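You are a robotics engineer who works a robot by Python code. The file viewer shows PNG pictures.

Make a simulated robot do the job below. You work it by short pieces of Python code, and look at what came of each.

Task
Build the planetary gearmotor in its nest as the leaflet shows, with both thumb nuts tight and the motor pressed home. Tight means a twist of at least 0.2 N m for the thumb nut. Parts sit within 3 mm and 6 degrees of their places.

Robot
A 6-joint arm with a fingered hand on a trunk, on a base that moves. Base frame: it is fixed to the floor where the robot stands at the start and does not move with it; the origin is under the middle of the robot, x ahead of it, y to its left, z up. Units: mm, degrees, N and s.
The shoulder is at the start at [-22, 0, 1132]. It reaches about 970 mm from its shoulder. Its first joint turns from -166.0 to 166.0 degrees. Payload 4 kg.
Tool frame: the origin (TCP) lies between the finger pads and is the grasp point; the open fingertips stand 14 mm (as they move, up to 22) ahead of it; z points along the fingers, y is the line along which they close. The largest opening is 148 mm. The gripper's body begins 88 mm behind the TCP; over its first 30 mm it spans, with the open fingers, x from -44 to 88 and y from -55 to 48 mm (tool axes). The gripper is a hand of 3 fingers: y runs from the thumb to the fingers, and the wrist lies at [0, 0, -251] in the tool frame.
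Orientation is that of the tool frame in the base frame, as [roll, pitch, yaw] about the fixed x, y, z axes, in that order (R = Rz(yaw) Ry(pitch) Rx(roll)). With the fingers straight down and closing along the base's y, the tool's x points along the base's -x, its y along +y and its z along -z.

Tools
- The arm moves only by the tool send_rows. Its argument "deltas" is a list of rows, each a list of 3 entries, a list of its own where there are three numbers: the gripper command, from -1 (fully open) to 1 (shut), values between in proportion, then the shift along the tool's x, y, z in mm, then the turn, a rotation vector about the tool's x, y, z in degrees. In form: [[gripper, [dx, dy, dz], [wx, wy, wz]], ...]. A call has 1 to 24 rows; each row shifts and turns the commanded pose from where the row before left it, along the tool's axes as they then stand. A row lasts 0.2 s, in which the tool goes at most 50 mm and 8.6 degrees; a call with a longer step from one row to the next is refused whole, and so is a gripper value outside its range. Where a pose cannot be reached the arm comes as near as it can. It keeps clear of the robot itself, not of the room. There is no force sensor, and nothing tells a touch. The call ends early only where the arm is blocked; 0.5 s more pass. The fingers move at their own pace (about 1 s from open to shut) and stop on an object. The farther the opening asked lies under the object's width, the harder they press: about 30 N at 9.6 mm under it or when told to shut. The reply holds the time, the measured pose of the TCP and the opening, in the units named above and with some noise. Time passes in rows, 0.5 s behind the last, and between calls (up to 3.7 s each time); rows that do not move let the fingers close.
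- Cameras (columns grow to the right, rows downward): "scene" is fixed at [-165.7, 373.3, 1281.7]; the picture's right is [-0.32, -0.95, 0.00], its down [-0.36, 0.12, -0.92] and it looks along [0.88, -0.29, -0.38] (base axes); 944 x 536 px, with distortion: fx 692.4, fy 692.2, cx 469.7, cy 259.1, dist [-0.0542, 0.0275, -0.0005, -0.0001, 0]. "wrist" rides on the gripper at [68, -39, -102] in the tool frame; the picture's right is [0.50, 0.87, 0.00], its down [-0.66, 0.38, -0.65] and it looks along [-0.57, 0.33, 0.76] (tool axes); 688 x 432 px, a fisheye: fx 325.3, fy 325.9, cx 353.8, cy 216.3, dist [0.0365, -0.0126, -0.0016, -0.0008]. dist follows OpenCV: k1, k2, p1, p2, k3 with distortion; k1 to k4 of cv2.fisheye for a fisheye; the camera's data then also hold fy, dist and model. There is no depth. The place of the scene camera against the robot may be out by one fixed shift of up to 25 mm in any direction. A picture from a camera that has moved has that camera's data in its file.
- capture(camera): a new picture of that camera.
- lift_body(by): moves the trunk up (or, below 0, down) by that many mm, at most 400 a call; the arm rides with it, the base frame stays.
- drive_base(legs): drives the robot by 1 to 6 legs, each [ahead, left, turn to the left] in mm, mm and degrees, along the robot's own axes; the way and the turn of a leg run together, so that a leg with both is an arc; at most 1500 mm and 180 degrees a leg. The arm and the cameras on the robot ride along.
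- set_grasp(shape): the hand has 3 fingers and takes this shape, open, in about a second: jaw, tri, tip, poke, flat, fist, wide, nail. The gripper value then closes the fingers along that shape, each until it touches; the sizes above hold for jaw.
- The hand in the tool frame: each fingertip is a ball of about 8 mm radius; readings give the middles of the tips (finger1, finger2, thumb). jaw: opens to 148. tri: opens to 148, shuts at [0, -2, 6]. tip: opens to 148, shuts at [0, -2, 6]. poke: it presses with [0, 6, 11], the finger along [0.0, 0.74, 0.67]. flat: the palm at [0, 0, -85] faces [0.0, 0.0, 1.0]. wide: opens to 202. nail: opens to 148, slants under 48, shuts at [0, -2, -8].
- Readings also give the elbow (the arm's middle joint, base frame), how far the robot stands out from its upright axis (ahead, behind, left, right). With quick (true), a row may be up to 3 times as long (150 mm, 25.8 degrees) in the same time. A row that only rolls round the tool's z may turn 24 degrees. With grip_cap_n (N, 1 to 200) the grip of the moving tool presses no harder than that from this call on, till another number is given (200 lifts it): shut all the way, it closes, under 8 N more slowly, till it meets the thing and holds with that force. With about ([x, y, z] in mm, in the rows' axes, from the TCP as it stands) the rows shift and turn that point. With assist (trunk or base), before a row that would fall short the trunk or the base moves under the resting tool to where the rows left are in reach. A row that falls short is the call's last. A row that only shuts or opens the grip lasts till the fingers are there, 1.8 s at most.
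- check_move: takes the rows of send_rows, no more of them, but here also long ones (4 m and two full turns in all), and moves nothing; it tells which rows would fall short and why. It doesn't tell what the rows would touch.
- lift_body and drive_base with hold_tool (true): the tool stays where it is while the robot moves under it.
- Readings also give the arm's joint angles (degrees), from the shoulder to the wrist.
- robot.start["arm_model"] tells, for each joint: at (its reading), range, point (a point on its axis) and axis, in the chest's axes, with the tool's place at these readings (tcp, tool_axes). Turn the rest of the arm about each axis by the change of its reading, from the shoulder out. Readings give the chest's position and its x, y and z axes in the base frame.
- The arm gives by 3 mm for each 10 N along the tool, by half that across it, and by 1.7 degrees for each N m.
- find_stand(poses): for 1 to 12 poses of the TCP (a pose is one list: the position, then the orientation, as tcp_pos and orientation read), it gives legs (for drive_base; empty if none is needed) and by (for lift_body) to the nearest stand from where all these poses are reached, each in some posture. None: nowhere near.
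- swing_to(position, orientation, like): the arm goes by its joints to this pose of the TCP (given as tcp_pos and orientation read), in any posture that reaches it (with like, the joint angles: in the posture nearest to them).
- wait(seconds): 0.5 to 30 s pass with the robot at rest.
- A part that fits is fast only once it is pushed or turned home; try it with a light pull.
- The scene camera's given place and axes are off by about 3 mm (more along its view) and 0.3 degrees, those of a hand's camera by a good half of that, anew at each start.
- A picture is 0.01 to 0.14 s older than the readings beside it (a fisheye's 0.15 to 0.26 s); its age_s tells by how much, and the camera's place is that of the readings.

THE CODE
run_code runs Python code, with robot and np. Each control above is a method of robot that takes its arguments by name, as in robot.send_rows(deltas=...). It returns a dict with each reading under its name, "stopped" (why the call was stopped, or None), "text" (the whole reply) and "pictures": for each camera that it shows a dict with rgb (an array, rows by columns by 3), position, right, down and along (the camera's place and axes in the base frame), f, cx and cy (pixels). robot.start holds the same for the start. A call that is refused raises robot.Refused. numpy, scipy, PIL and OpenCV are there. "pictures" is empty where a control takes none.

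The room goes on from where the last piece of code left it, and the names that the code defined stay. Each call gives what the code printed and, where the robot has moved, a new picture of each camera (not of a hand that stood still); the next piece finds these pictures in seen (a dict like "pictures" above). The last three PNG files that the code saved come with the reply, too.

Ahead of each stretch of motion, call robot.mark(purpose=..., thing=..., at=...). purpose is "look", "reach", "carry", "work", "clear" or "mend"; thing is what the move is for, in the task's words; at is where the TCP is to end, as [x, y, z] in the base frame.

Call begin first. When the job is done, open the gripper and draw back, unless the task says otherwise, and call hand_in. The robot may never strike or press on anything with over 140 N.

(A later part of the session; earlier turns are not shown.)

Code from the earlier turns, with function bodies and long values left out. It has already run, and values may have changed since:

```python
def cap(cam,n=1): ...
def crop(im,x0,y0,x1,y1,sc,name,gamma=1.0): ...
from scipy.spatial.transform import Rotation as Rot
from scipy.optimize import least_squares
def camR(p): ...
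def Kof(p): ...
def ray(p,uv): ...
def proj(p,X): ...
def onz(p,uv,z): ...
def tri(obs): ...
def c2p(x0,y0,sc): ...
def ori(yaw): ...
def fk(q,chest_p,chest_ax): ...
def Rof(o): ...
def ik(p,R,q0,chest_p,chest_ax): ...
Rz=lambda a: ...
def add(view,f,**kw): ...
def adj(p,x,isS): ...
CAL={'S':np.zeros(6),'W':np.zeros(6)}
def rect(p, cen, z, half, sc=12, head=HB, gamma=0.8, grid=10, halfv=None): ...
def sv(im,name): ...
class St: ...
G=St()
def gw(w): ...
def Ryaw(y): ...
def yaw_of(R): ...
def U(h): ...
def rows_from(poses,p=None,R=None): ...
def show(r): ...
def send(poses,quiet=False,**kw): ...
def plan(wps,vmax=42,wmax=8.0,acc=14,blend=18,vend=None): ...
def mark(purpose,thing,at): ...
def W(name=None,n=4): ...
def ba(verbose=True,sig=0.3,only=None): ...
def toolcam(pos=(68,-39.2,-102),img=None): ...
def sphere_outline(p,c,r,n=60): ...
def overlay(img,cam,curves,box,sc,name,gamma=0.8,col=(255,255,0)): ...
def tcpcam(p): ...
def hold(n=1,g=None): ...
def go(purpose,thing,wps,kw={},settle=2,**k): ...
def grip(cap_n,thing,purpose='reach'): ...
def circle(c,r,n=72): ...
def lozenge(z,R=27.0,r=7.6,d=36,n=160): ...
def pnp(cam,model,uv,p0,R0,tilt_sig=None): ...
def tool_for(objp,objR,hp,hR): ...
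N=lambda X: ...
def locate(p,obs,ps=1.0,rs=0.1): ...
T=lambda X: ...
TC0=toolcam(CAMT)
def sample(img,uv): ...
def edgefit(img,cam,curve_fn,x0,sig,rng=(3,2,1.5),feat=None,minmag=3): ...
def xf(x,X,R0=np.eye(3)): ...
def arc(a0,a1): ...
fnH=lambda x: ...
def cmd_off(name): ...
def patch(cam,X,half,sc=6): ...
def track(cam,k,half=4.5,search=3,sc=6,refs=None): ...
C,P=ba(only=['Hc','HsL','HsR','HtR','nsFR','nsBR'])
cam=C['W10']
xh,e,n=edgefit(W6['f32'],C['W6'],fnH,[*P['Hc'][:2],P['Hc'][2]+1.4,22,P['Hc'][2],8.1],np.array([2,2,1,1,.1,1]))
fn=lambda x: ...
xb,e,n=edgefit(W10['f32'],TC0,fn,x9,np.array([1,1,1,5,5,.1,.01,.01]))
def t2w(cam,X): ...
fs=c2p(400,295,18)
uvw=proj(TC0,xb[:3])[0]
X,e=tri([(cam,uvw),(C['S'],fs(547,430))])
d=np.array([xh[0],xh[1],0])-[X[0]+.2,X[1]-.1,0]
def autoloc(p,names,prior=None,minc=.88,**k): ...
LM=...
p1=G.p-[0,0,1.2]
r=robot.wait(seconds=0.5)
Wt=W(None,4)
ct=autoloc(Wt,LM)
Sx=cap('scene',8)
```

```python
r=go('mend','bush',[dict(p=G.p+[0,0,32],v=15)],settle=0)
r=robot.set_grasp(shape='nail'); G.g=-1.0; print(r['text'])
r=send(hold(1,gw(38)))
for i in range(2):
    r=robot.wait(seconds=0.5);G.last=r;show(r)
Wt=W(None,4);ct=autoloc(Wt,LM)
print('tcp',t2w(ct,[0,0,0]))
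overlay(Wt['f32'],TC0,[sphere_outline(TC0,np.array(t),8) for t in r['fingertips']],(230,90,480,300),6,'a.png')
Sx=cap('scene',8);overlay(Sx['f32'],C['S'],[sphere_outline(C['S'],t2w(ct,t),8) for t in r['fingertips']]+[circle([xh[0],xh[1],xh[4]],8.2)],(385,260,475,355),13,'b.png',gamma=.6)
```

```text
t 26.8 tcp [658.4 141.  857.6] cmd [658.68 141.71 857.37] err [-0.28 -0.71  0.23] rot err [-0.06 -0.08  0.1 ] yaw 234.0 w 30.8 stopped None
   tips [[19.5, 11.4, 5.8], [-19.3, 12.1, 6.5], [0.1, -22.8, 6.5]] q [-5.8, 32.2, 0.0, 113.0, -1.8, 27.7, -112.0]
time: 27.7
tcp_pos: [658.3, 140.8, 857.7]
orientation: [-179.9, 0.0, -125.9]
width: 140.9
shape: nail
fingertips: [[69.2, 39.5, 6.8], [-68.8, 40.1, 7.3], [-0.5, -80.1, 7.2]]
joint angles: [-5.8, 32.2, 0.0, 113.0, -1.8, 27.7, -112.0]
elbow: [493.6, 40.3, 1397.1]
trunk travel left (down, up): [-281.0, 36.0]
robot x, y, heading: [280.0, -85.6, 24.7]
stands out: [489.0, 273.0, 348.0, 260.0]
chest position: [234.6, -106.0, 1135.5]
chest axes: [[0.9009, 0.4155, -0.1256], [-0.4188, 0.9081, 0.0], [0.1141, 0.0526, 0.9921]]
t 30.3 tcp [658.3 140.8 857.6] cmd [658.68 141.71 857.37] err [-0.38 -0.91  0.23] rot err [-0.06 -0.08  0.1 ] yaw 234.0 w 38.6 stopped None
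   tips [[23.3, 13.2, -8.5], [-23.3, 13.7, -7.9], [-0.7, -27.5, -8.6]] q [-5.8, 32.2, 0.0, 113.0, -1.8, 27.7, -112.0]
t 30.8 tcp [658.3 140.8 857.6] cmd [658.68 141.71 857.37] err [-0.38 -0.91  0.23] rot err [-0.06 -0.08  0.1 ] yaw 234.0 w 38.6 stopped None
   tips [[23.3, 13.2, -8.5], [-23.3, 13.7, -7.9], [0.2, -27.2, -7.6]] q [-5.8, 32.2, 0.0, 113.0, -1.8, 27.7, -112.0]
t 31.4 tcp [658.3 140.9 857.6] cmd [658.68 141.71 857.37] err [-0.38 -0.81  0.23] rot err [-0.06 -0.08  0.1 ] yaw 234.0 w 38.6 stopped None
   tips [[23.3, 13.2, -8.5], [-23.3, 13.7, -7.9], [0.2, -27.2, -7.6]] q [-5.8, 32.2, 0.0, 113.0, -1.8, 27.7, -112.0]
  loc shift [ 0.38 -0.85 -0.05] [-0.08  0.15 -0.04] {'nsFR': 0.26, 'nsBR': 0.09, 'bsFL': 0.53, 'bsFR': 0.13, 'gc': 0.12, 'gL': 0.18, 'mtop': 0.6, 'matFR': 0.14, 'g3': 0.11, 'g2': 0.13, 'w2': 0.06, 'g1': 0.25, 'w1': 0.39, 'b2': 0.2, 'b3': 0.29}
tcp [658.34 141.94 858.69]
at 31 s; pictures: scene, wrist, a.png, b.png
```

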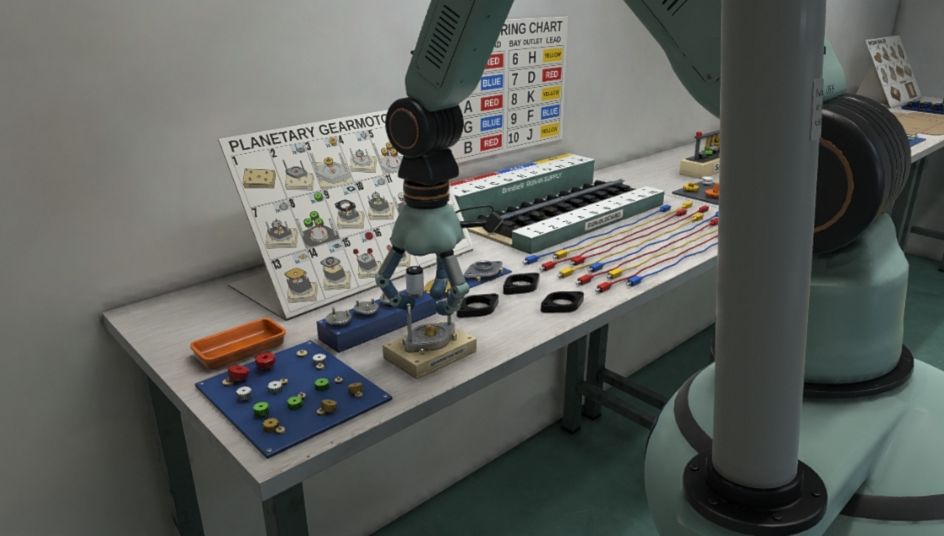

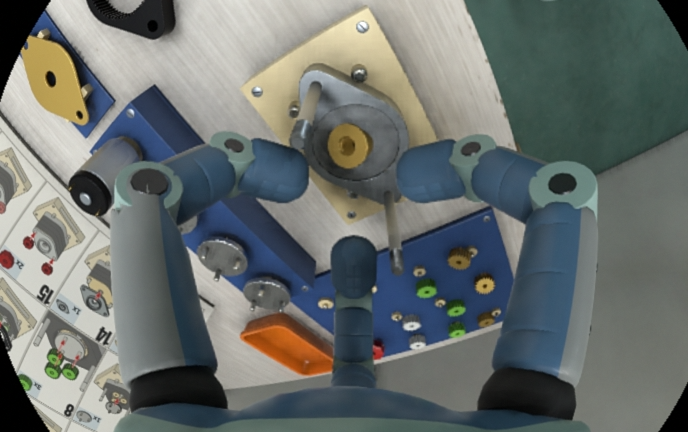

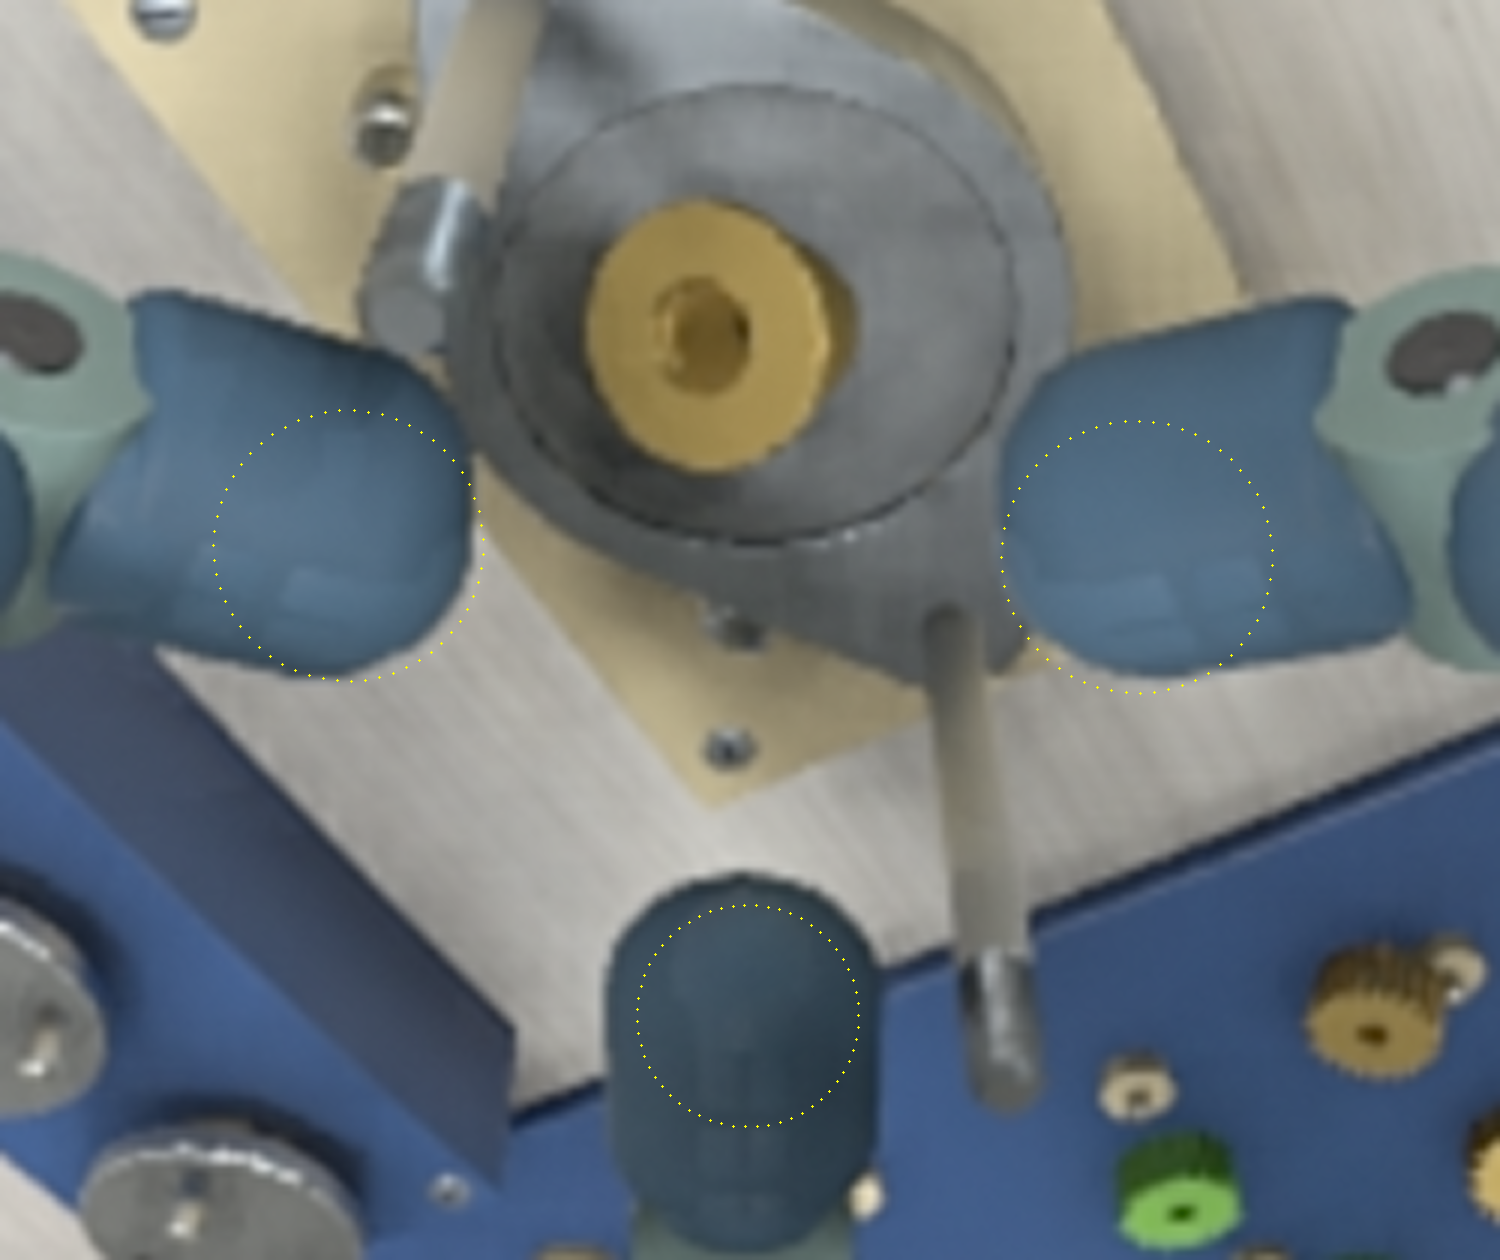

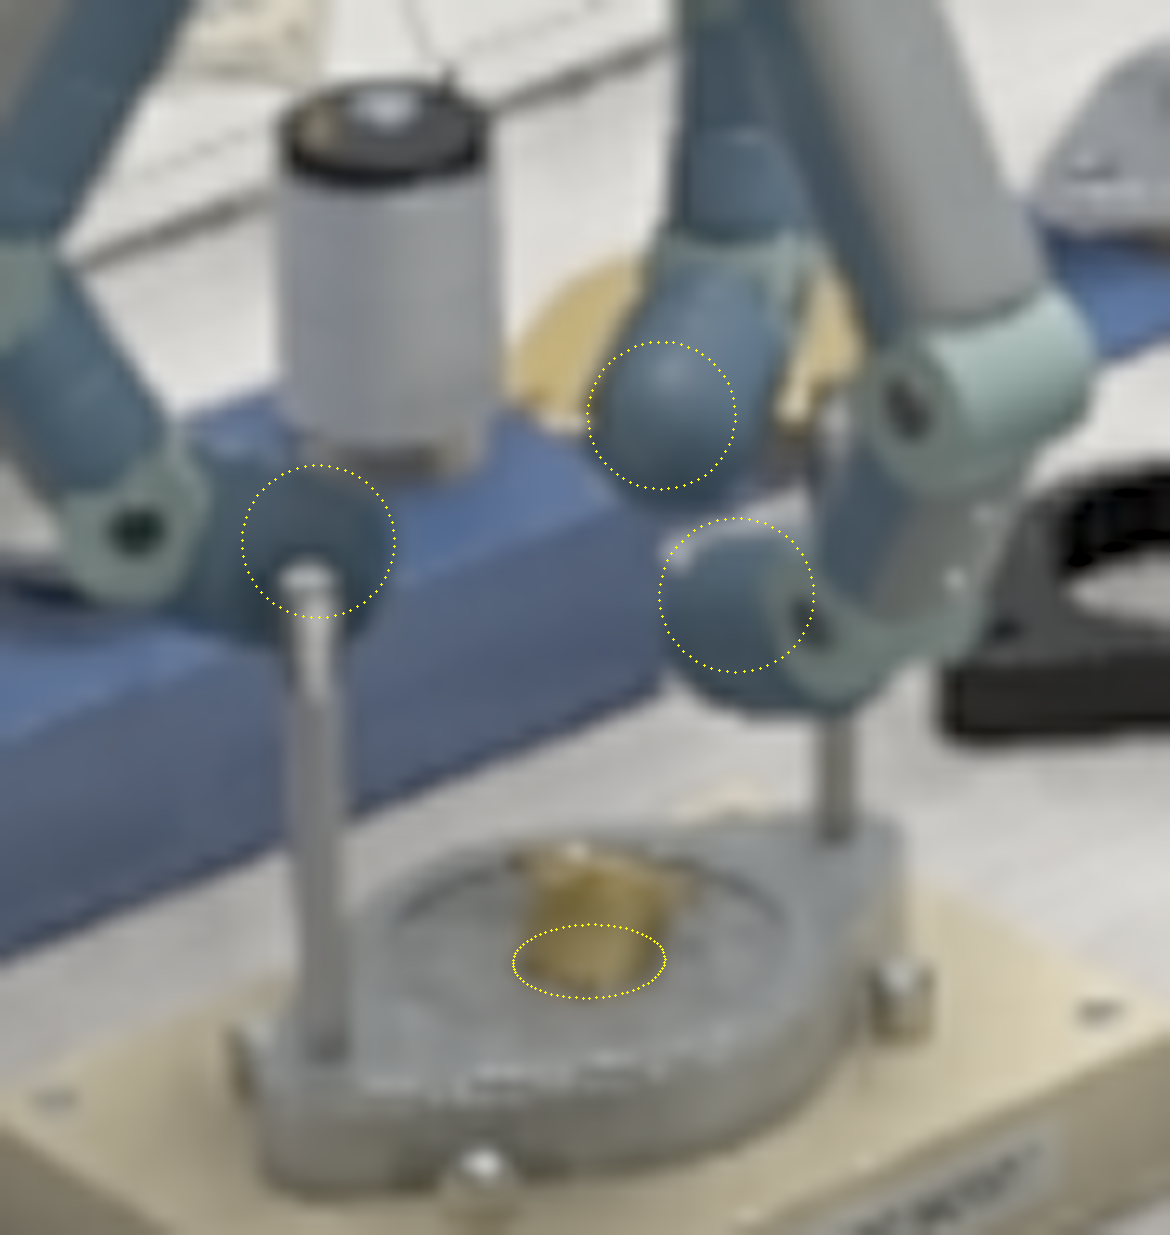

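```python
WB=Wt; cB=ct
fnB=lambda x:[(xf(x,circle((0,0,0),11.0)),np.ones(72))]
best=[]
for tl in (15,25,35):
  for az in (-30,0,30):
    ax=np.array([-np.sin(np.radians(az)),np.cos(np.radians(az)),0])*tl
    c0=onz(cB,c2p(230,90,6)(708,336),823)
    x,e,n=edgefit(WB['f32'],cB,fnB,[*c0,*ax],np.array([5,5,5,20,20,.1]),rng=(4,3,2,1.5)); 
    nz=Rot.from_rotvec(np.radians(x[3:6])).apply([0,0,1]); best.append((e,x)); print(x,e,n,'tilt',round(np.degrees(np.arccos(nz[2])),1),'az',round(np.degrees(np.arctan2(nz[1],nz[0])),1))
xB=min(best,key=lambda b:b[0])[1]
cur=lambda x:[xf(x,circle((0,0,0),11.0)),xf(x,circle((0,0,0),4.3,30)),xf(x,circle((0,0,-13),7.8)),circle([xh[0],xh[1],xh[4]],8.2)]
a=overlay(WB['f32'],cB,cur(xB),(315,110,385,180),12,None);b=overlay(Sx['f32'],C['S'],cur(xB),(415,315,445,345),28,None);sv(np.hstack([a,b]),'a.png')
crop(Sx['f32'],380,270,435,325,20,'b.png',.5)
```

```text
[661.53 139.68 819.35  22.02  24.43  -0.  ] 0.27 71 tilt 32.9 az -42.0
[661.53 139.68 819.36  21.99  24.42  -0.  ] 0.27 71 tilt 32.9 az -42.0
[661.53 139.67 819.38  21.96  24.46  -0.  ] 0.27 71 tilt 32.9 az -41.9
[661.54 139.68 819.35  22.01  24.43  -0.  ] 0.27 71 tilt 32.9 az -42.0
[661.53 139.66 819.38  22.12  24.51  -0.  ] 0.27 71 tilt 33.0 az -42.1
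[661.53 139.66 819.4   22.07  24.48  -0.  ] 0.27 71 tilt 33.0 az -42.0
[661.54 139.68 819.36  22.03  24.44  -0.  ] 0.27 71 tilt 32.9 az -42.0
[661.53 139.66 819.39  22.07  24.47  -0.  ] 0.27 71 tilt 32.9 az -42.0
[661.55 139.74 819.23  22.29  24.28  -0.  ] 0.3 72 tilt 33.0 az -42.6
at 31 s; pictures: a.png, b.png
```

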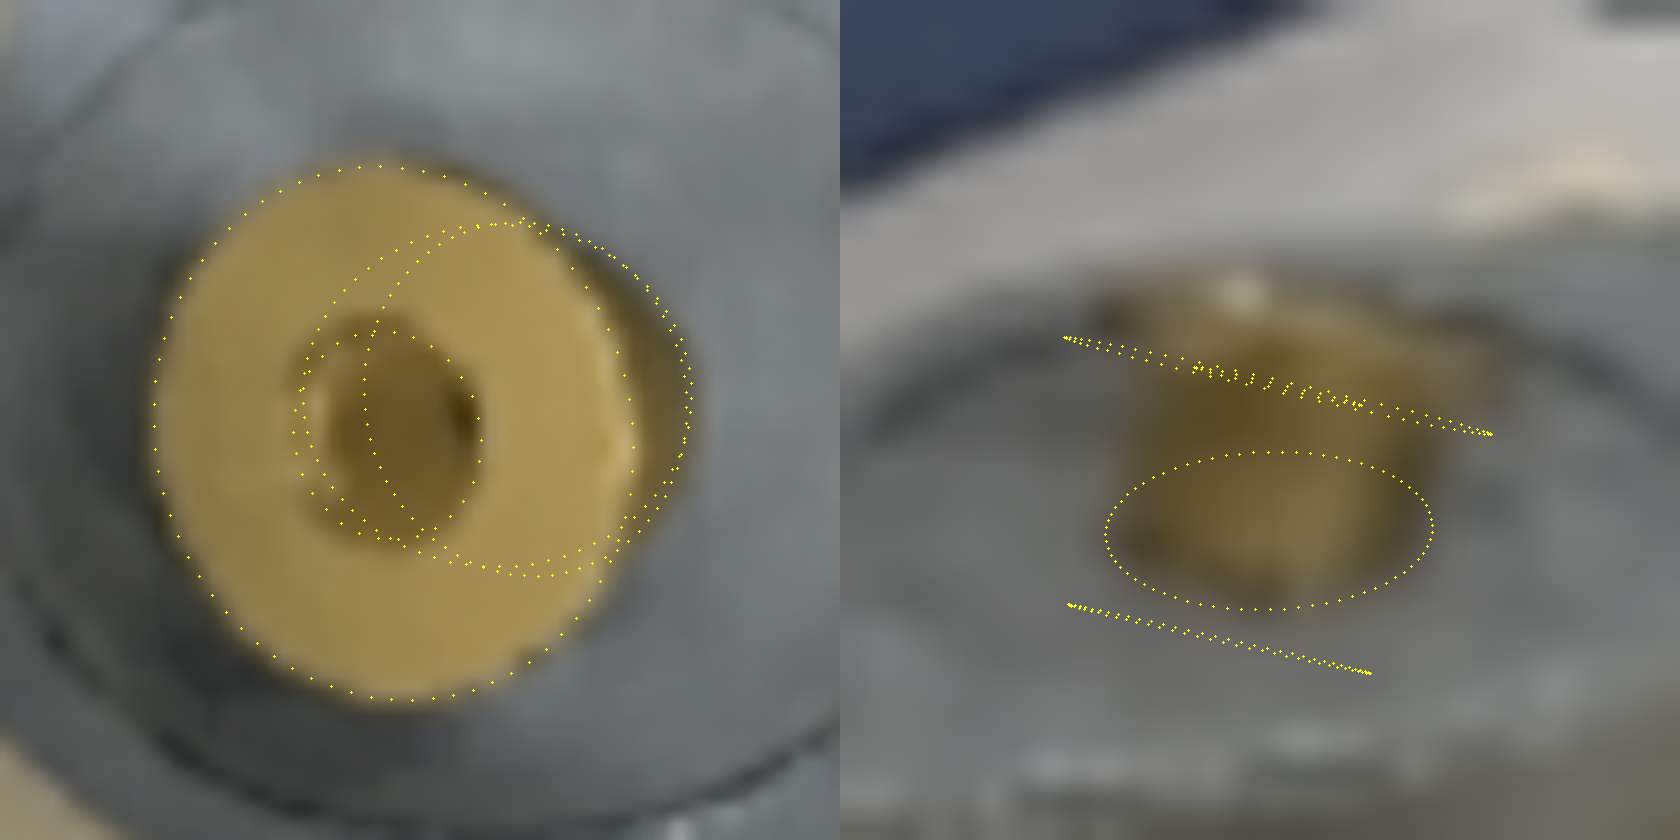

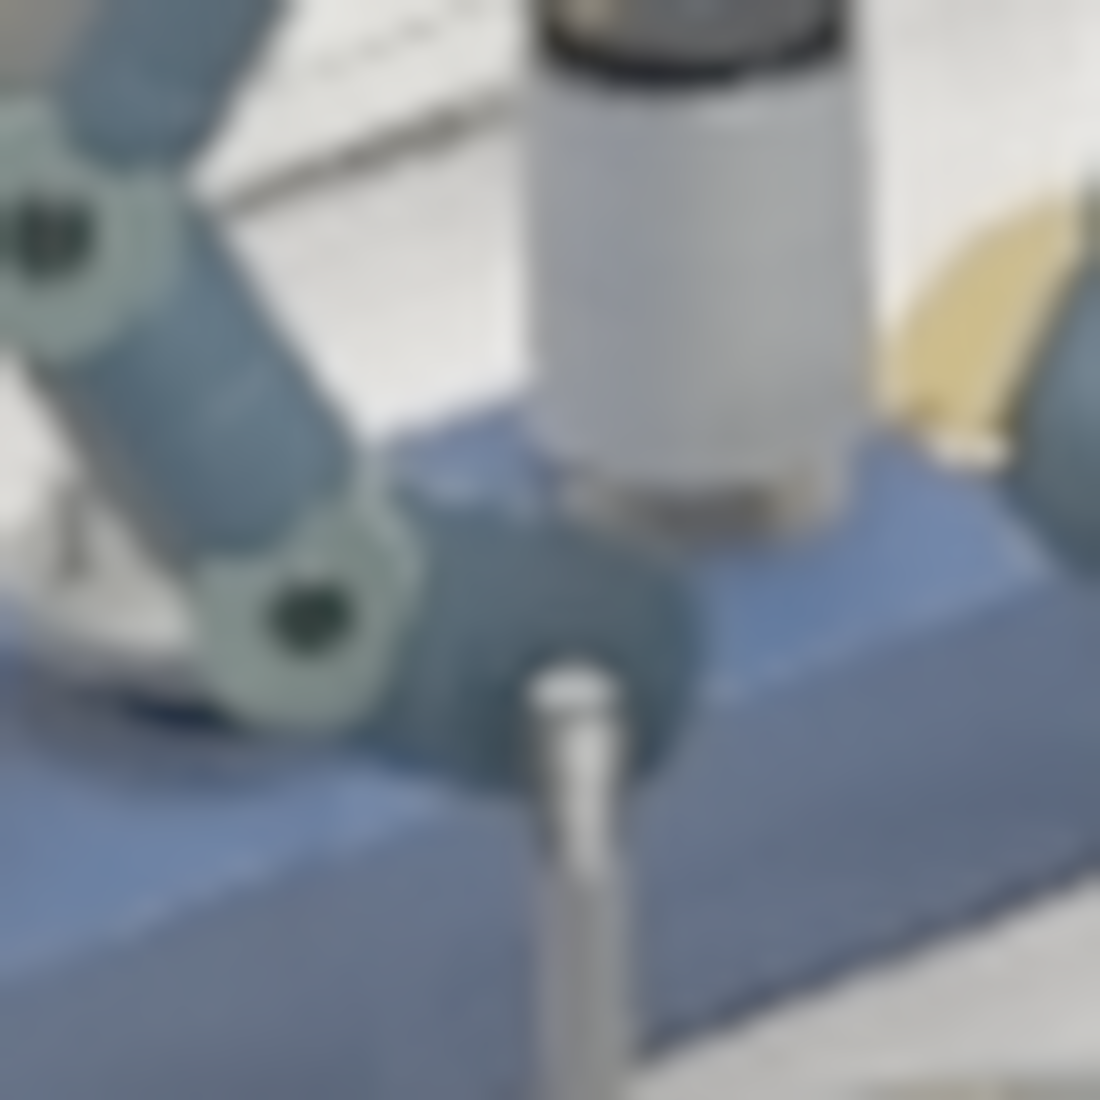

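```python
HOLE=np.array([xh[0],xh[1],813.7]); LEAN=U(-39)
OFFN=t2w(cB,[0,0,0])-G.p; print(OFFN)
OFFN=np.array([-0.2,0.15,1.7])
mark('mend','bush',G.p)
r=robot.set_grasp(shape='jaw'); G.g=-1.0
r=send(hold(1,gw(2)))
tp=HOLE+14*LEAN+[0,0,27.3]-OFFN
r=go('mend','bush',[dict(p=tp,v=8)],settle=2)
Wt=W(None,4);ct=autoloc(Wt,LM)
print('tcp',t2w(ct,[0,0,0])-HOLE)
overlay(Wt['f32'],TC0,[sphere_outline(TC0,np.array(t),8) for t in r['fingertips']],(260,90,450,260),6,'a.png')
Sx=cap('scene',8);overlay(Sx['f32'],C['S'],[sphere_outline(C['S'],t2w(ct,t),8) for t in r['fingertips']]+[circle([xh[0],xh[1],xh[4]],8.2)],(400,290,465,355),18,'b.png',gamma=.6)
```

```text
[-0.34  0.23  1.32]
t 37.8 tcp [658.3 140.8 857.6] cmd [658.68 141.71 857.37] err [-0.38 -0.91  0.23] rot err [-0.06 -0.08  0.1 ] yaw 234.0 w 51.9 stopped None
   tips [[5.9, 2.2, 6.0], [-8.5, 4.3, 5.6], [0.4, -70.6, 6.4]] q [-5.8, 32.2, 0.0, 113.0, -1.8, 27.7, -112.0]
t 39.3 tcp [666.9 131.5 840.1] cmd [668.2  132.52 839.3 ] err [-1.3  -1.02  0.8 ] rot err [-0.06 -0.08  0.1 ] yaw 234.0 w 25.2 stopped None
   tips [[6.1, 1.5, 6.7], [-6.1, 3.4, 6.7], [0.1, -38.2, 5.9]] q [-4.3, 34.9, 0.0, 111.9, -1.4, 26.1, -113.8]
  loc shift [-0.51 -0.01 -0.88] [-0.09  0.06  0.04] {'nsFR': 0.17, 'bsFL': 0.41, 'bsFR': 0.14, 'gc': 0.07, 'gL': 0.18, 'mtop': 0.65, 'g3': 0.16, 'w2': 0.23, 'w1': 0.48}
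tcp [10.68 -7.95 26.31]
at 40 s; pictures: scene, wrist, a.png, b.png
```

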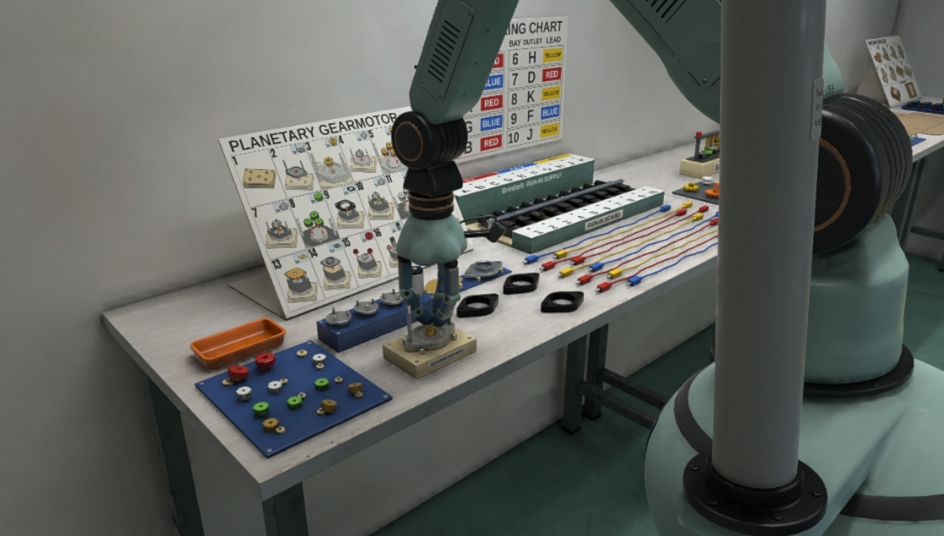

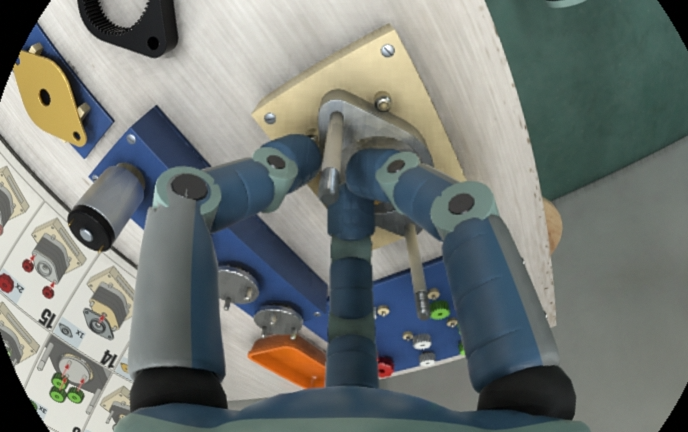

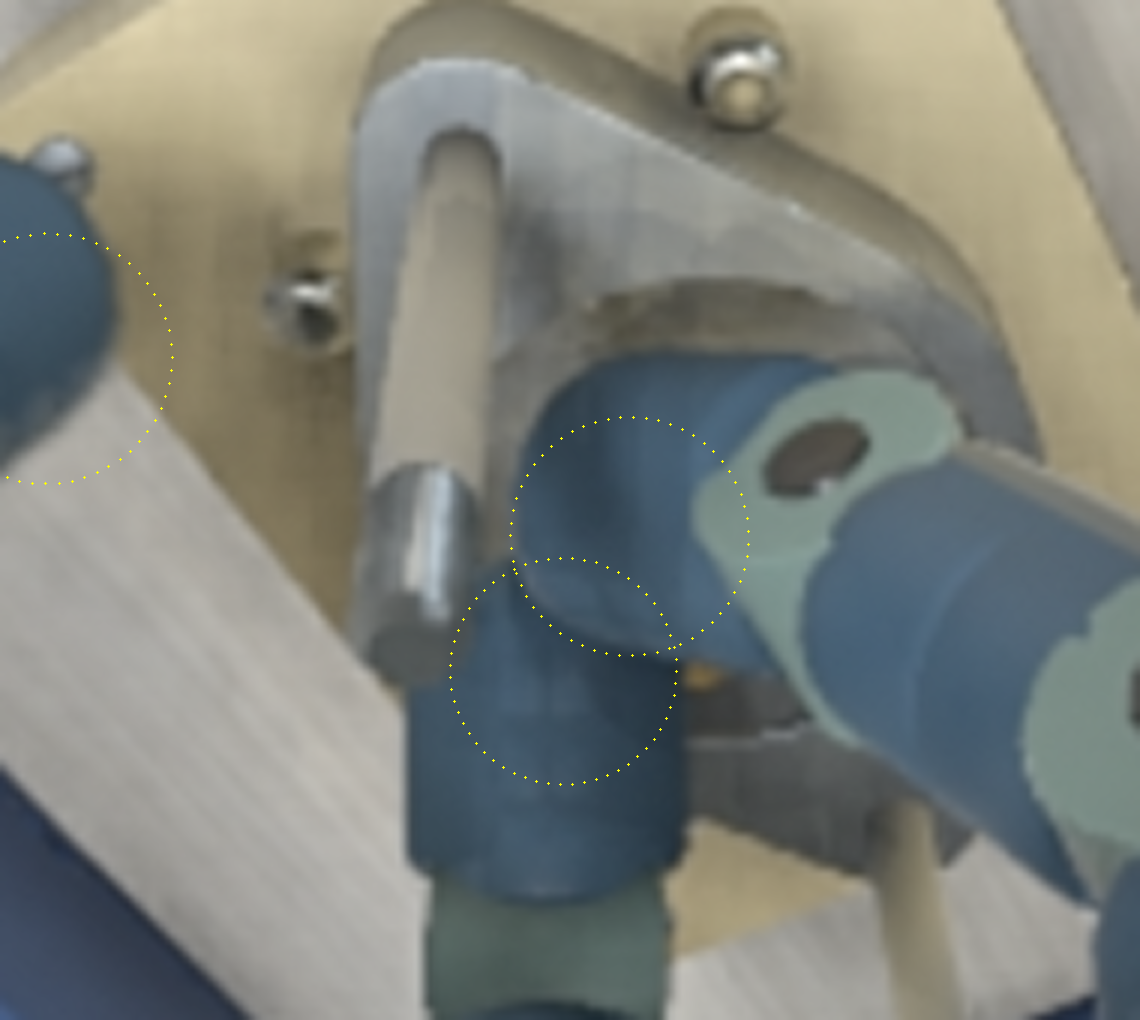

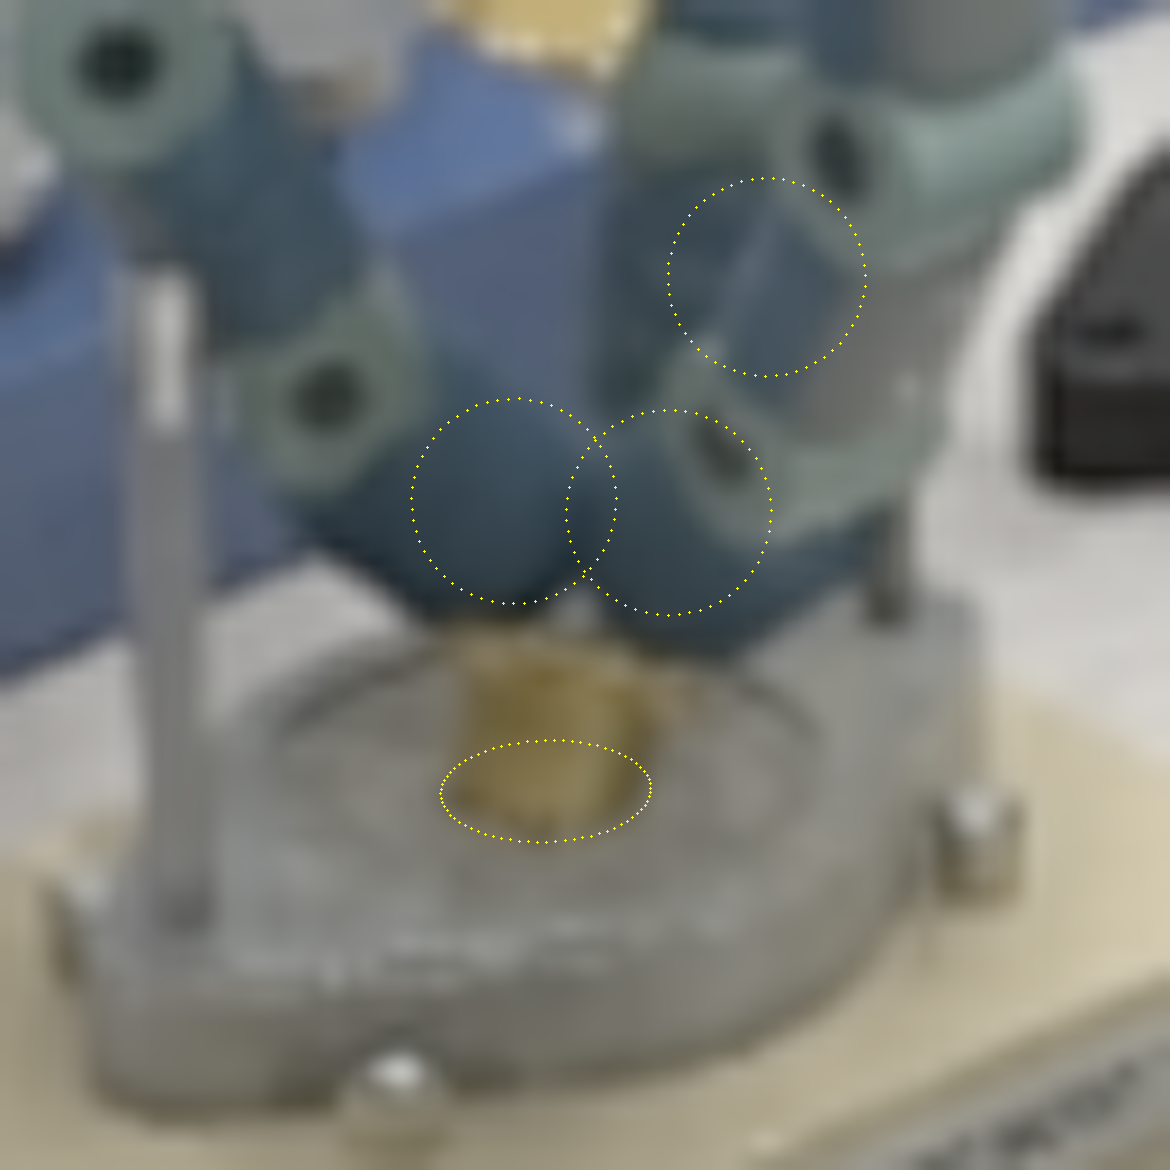

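```python
r=send(hold(2),grip_cap_n=200)
Wt=W(None,4);ct=autoloc(Wt,LM)
print('tcp',t2w(ct,[0,0,0])-HOLE)
overlay(Wt['f32'],TC0,[sphere_outline(TC0,np.array(t),8) for t in r['fingertips']],(260,90,450,260),6,'a.png')
Sx=cap('scene',8);overlay(Sx['f32'],C['S'],[sphere_outline(C['S'],t2w(ct,t),8) for t in r['fingertips']]+[circle([xh[0],xh[1],xh[4]],8.2)],(400,290,465,355),18,'b.png',gamma=.6)
```

```text
t 41.1 tcp [666.8 131.5 840.1] cmd [668.2  132.52 839.3 ] err [-1.4  -1.02  0.8 ] rot err [-0.06 -0.08  0.1 ] yaw 234.0 w 0.1 stopped None
   tips [[5.2, 1.9, 5.4], [-4.9, 3.0, 6.2], [0.5, -6.2, 4.6]] q [-4.3, 34.9, 0.0, 111.9, -1.4, 26.1, -113.8]
  loc shift [-0.57 -0.01 -0.87] [-0.09  0.06  0.03] {'nsFR': 0.09, 'nsBR': 0.07, 'bsFL': 0.4, 'bsFR': 0.15, 'gc': 0.09, 'gL': 0.17, 'mtop': 0.62, 'g3': 0.18, 'w2': 0.22, 'w1': 0.47}
tcp [10.64 -7.96 26.32]
at 41 s; pictures: scene, wrist, a.png, b.png
```

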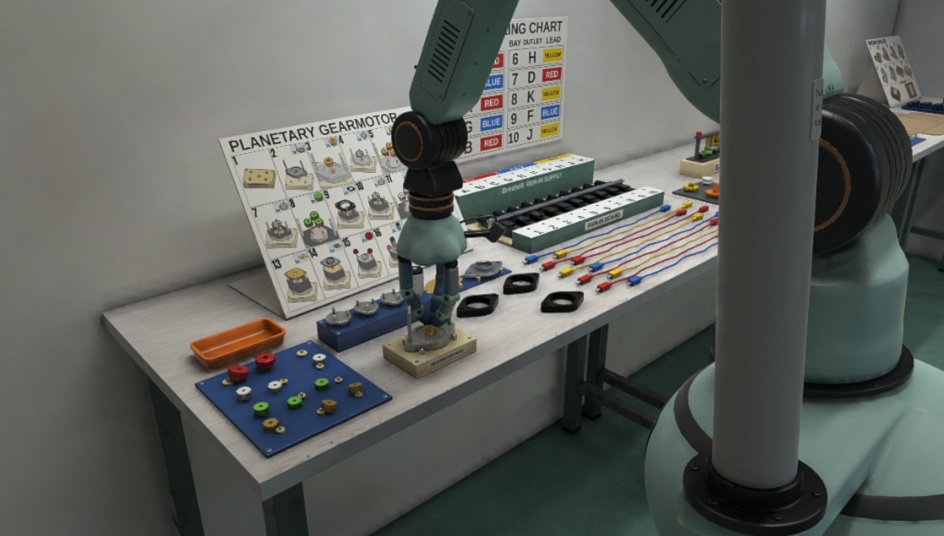

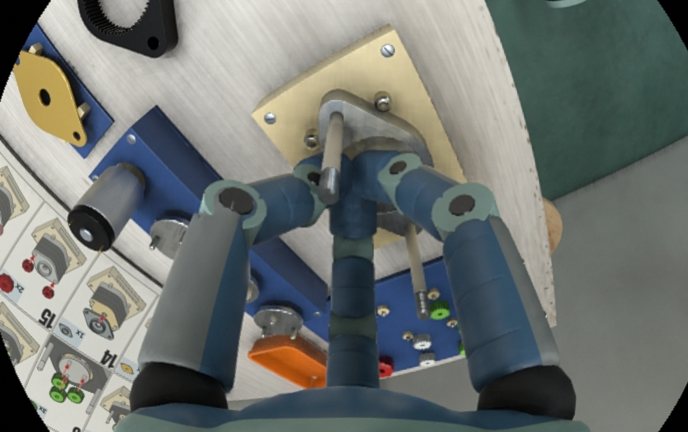

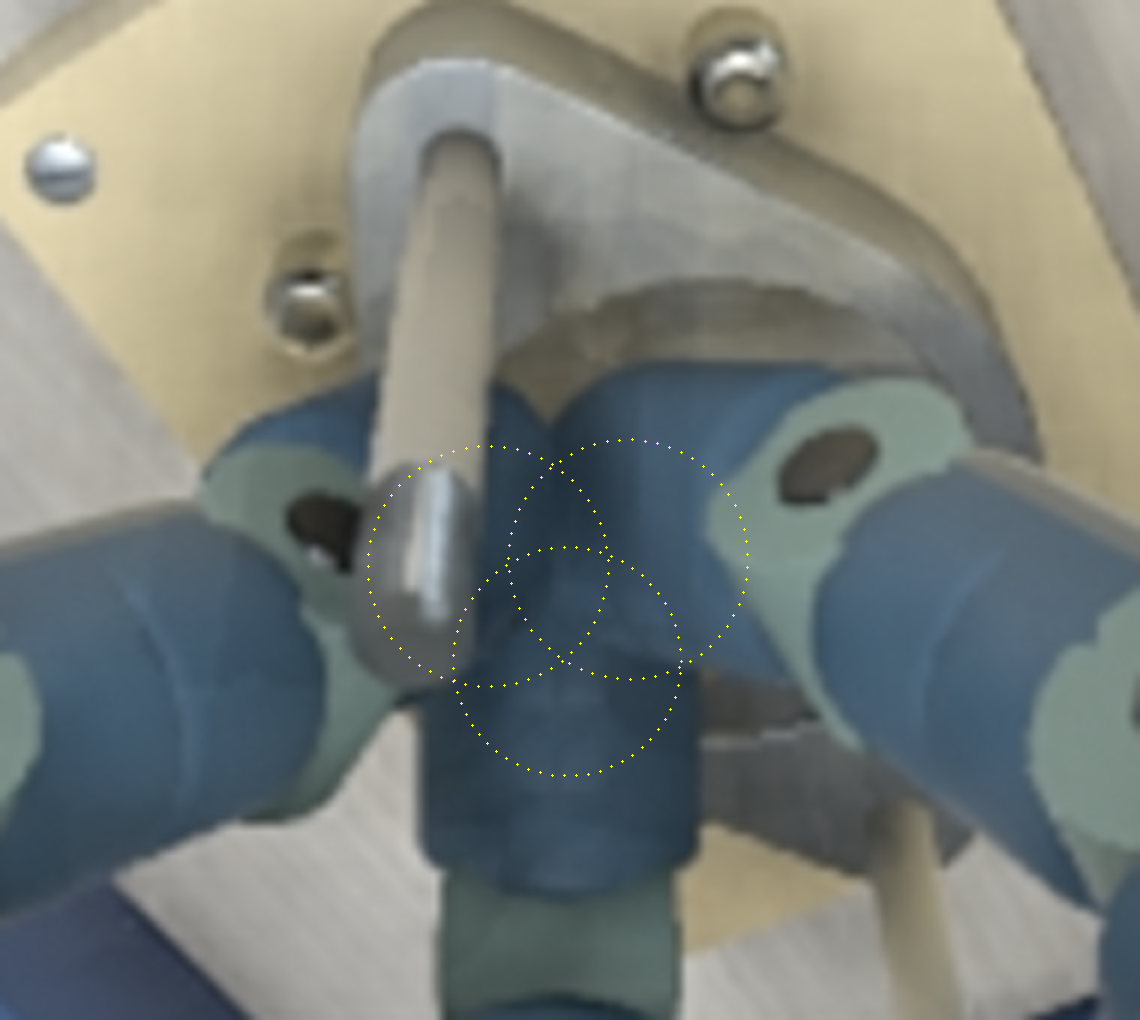

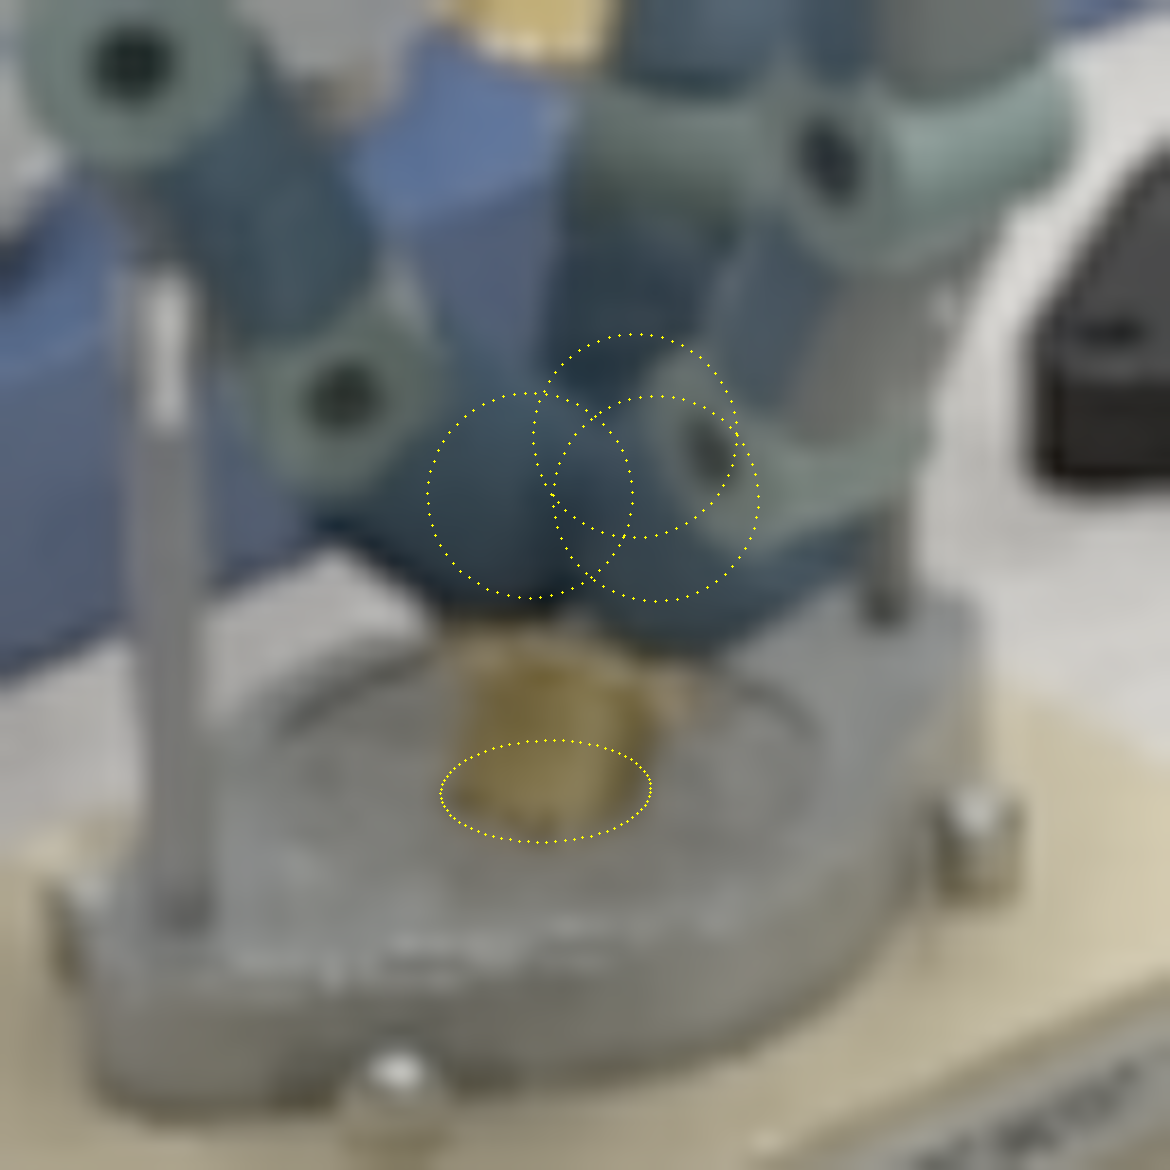

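```python
d=HOLE-t2w(ct,[0,0,0]); d[2]=0.5
r=go('mend','bush',[dict(p=G.p+d,v=2.5)],settle=2)
Wt=W(None,4);ct=autoloc(Wt,LM)
print('tcp',t2w(ct,[0,0,0])-HOLE)
overlay(Wt['f32'],TC0,[],(260,90,450,260),5,'a.png')
Sx=cap('scene',8);overlay(Sx['f32'],C['S'],[circle([xh[0],xh[1],xh[4]],8.2)],(400,290,465,355),18,'b.png',gamma=.6)
```

```text
t 42.8 tcp [656.9 137.9 840.5] cmd [657.56 140.48 839.8 ] err [-0.66 -2.58  0.7 ] rot err [-0.06 -0.08  0.1 ] yaw 234.0 w 0.1 stopped None
   tips [[5.2, 1.9, 5.4], [-4.9, 3.0, 6.2], [0.5, -6.2, 4.6]] q [-5.6, 34.3, 0.0, 113.0, -1.9, 25.5, -112.0]
  loc shift [ 0.54  0.82 -0.5 ] [ 0.    0.02 -0.05] {'nsFR': 0.12, 'nsBR': 0.11, 'bsFL': 0.24, 'bsFR': 0.14, 'gc': 0.14, 'gL': 0.11, 'mtop': 0.51, 'g3': 0.17, 'w2': 0.34, 'w1': 0.36}
tcp [ 0.48 -1.16 27.54]
at 43 s; pictures: scene, wrist, a.png, b.png
```

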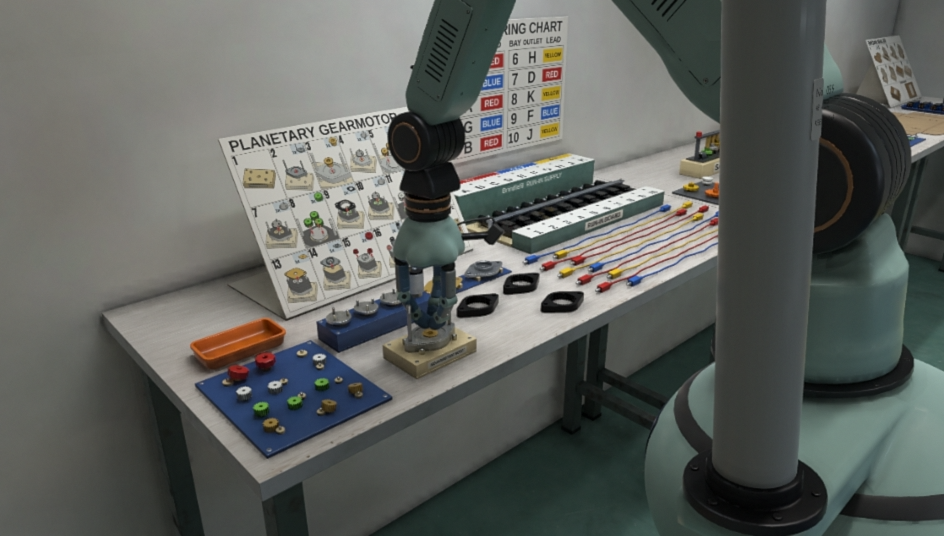

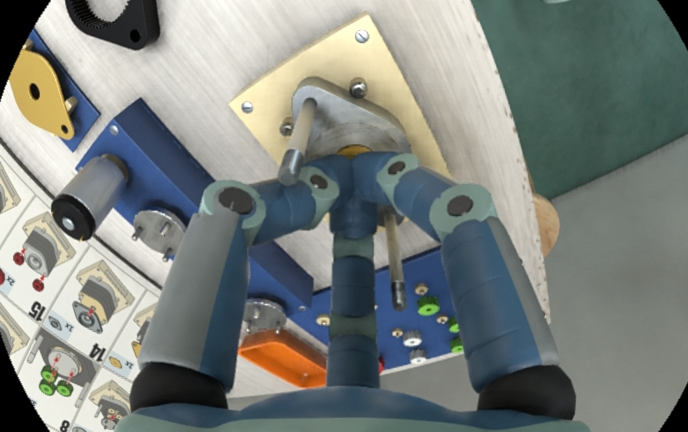

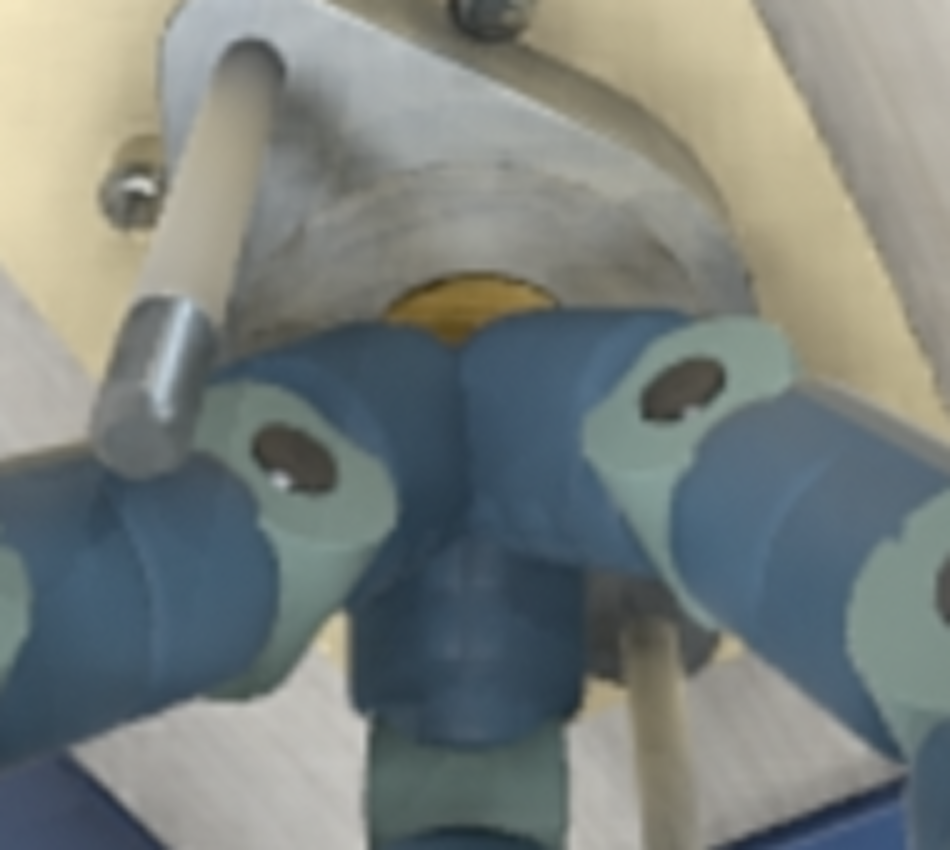

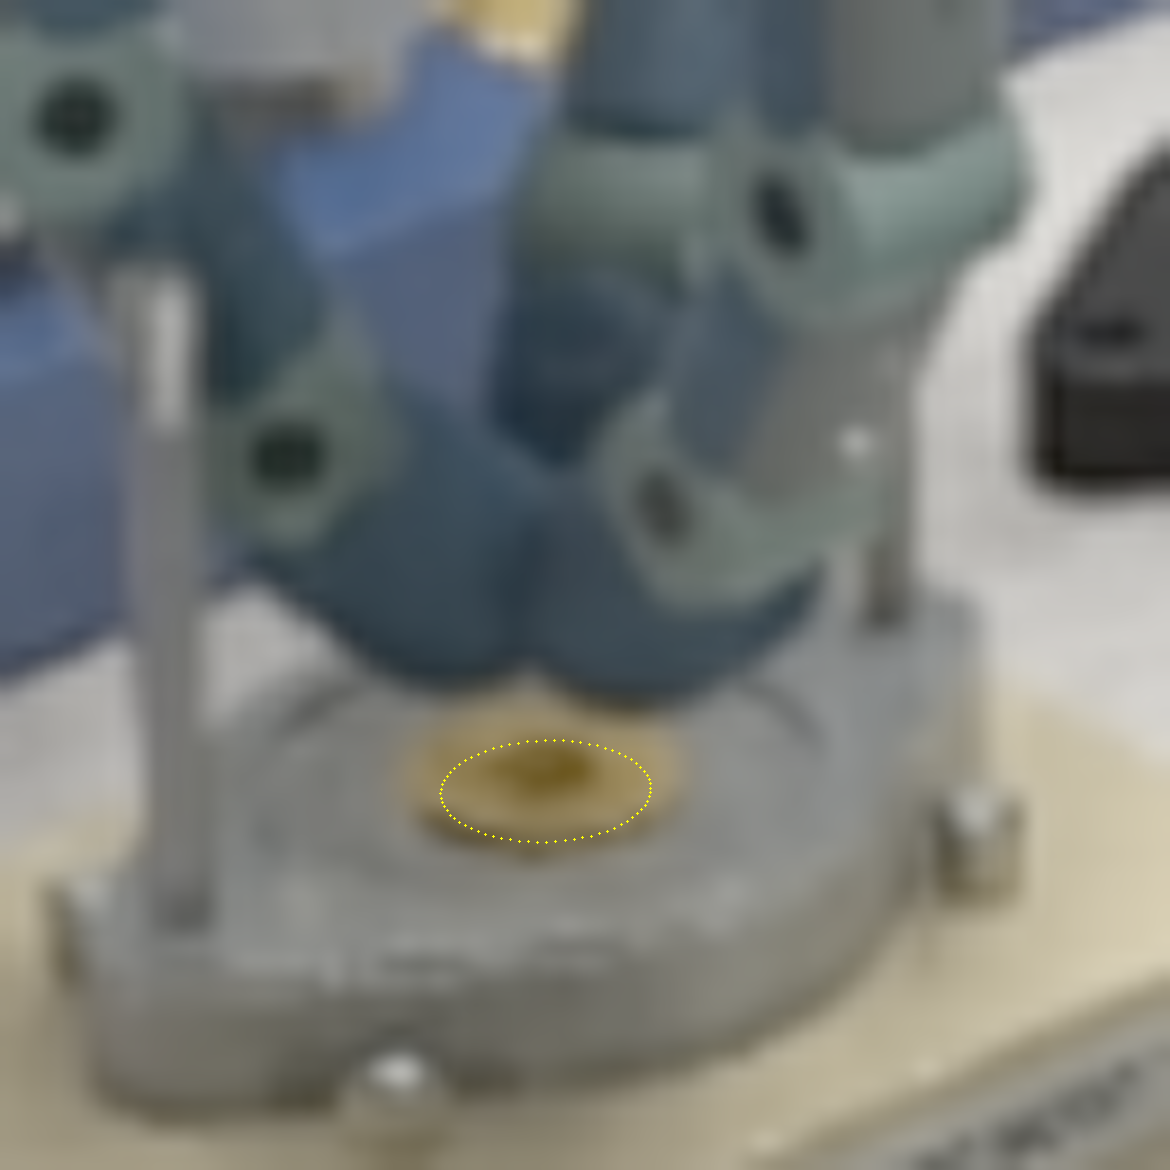

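```python
z0=G.p[2]
r=go('work','bush',[dict(p=G.p+[-.3,.8,-13],v=6)],settle=2)
Wt=W(None,3);ct=autoloc(Wt,LM)
print('tcp',t2w(ct,[0,0,0])-HOLE)
Sx=cap('scene',8);overlay(Sx['f32'],C['S'],[circle([xh[0],xh[1],xh[4]],8.2)]+[sphere_outline(C['S'],t2w(ct,t),8) for t in r['fingertips']],(400,290,465,355),15,'b.png',gamma=.6)
```

```text
t 43.9 tcp [657.3 140.1 832. ] cmd [657.26 141.28 826.8 ] err [ 0.04 -1.18  5.2 ] rot err [ 0.1 -0.2  0.1] yaw 234.0 w 0.1 stopped None
   tips [[5.2, 1.9, 5.4], [-4.9, 3.0, 6.2], [0.5, -6.2, 4.6]] q [-5.7, 35.7, 0.0, 112.8, -2.0, 24.3, -111.8]
  loc shift [ 0.15 -0.35  0.02] [ 0.    0.06 -0.08] {'nsFR': 0.08, 'nsBR': 0.15, 'bsFL': 0.54, 'bsFR': 0.17, 'gc': 0.13, 'gL': 0.12, 'mtop': 0.62, 'g3': 0.07, 'w2': 0.08, 'w1': 0.45}
tcp [ 0.42  0.07 17.96]
at 44 s; pictures: scene, wrist, b.png
```

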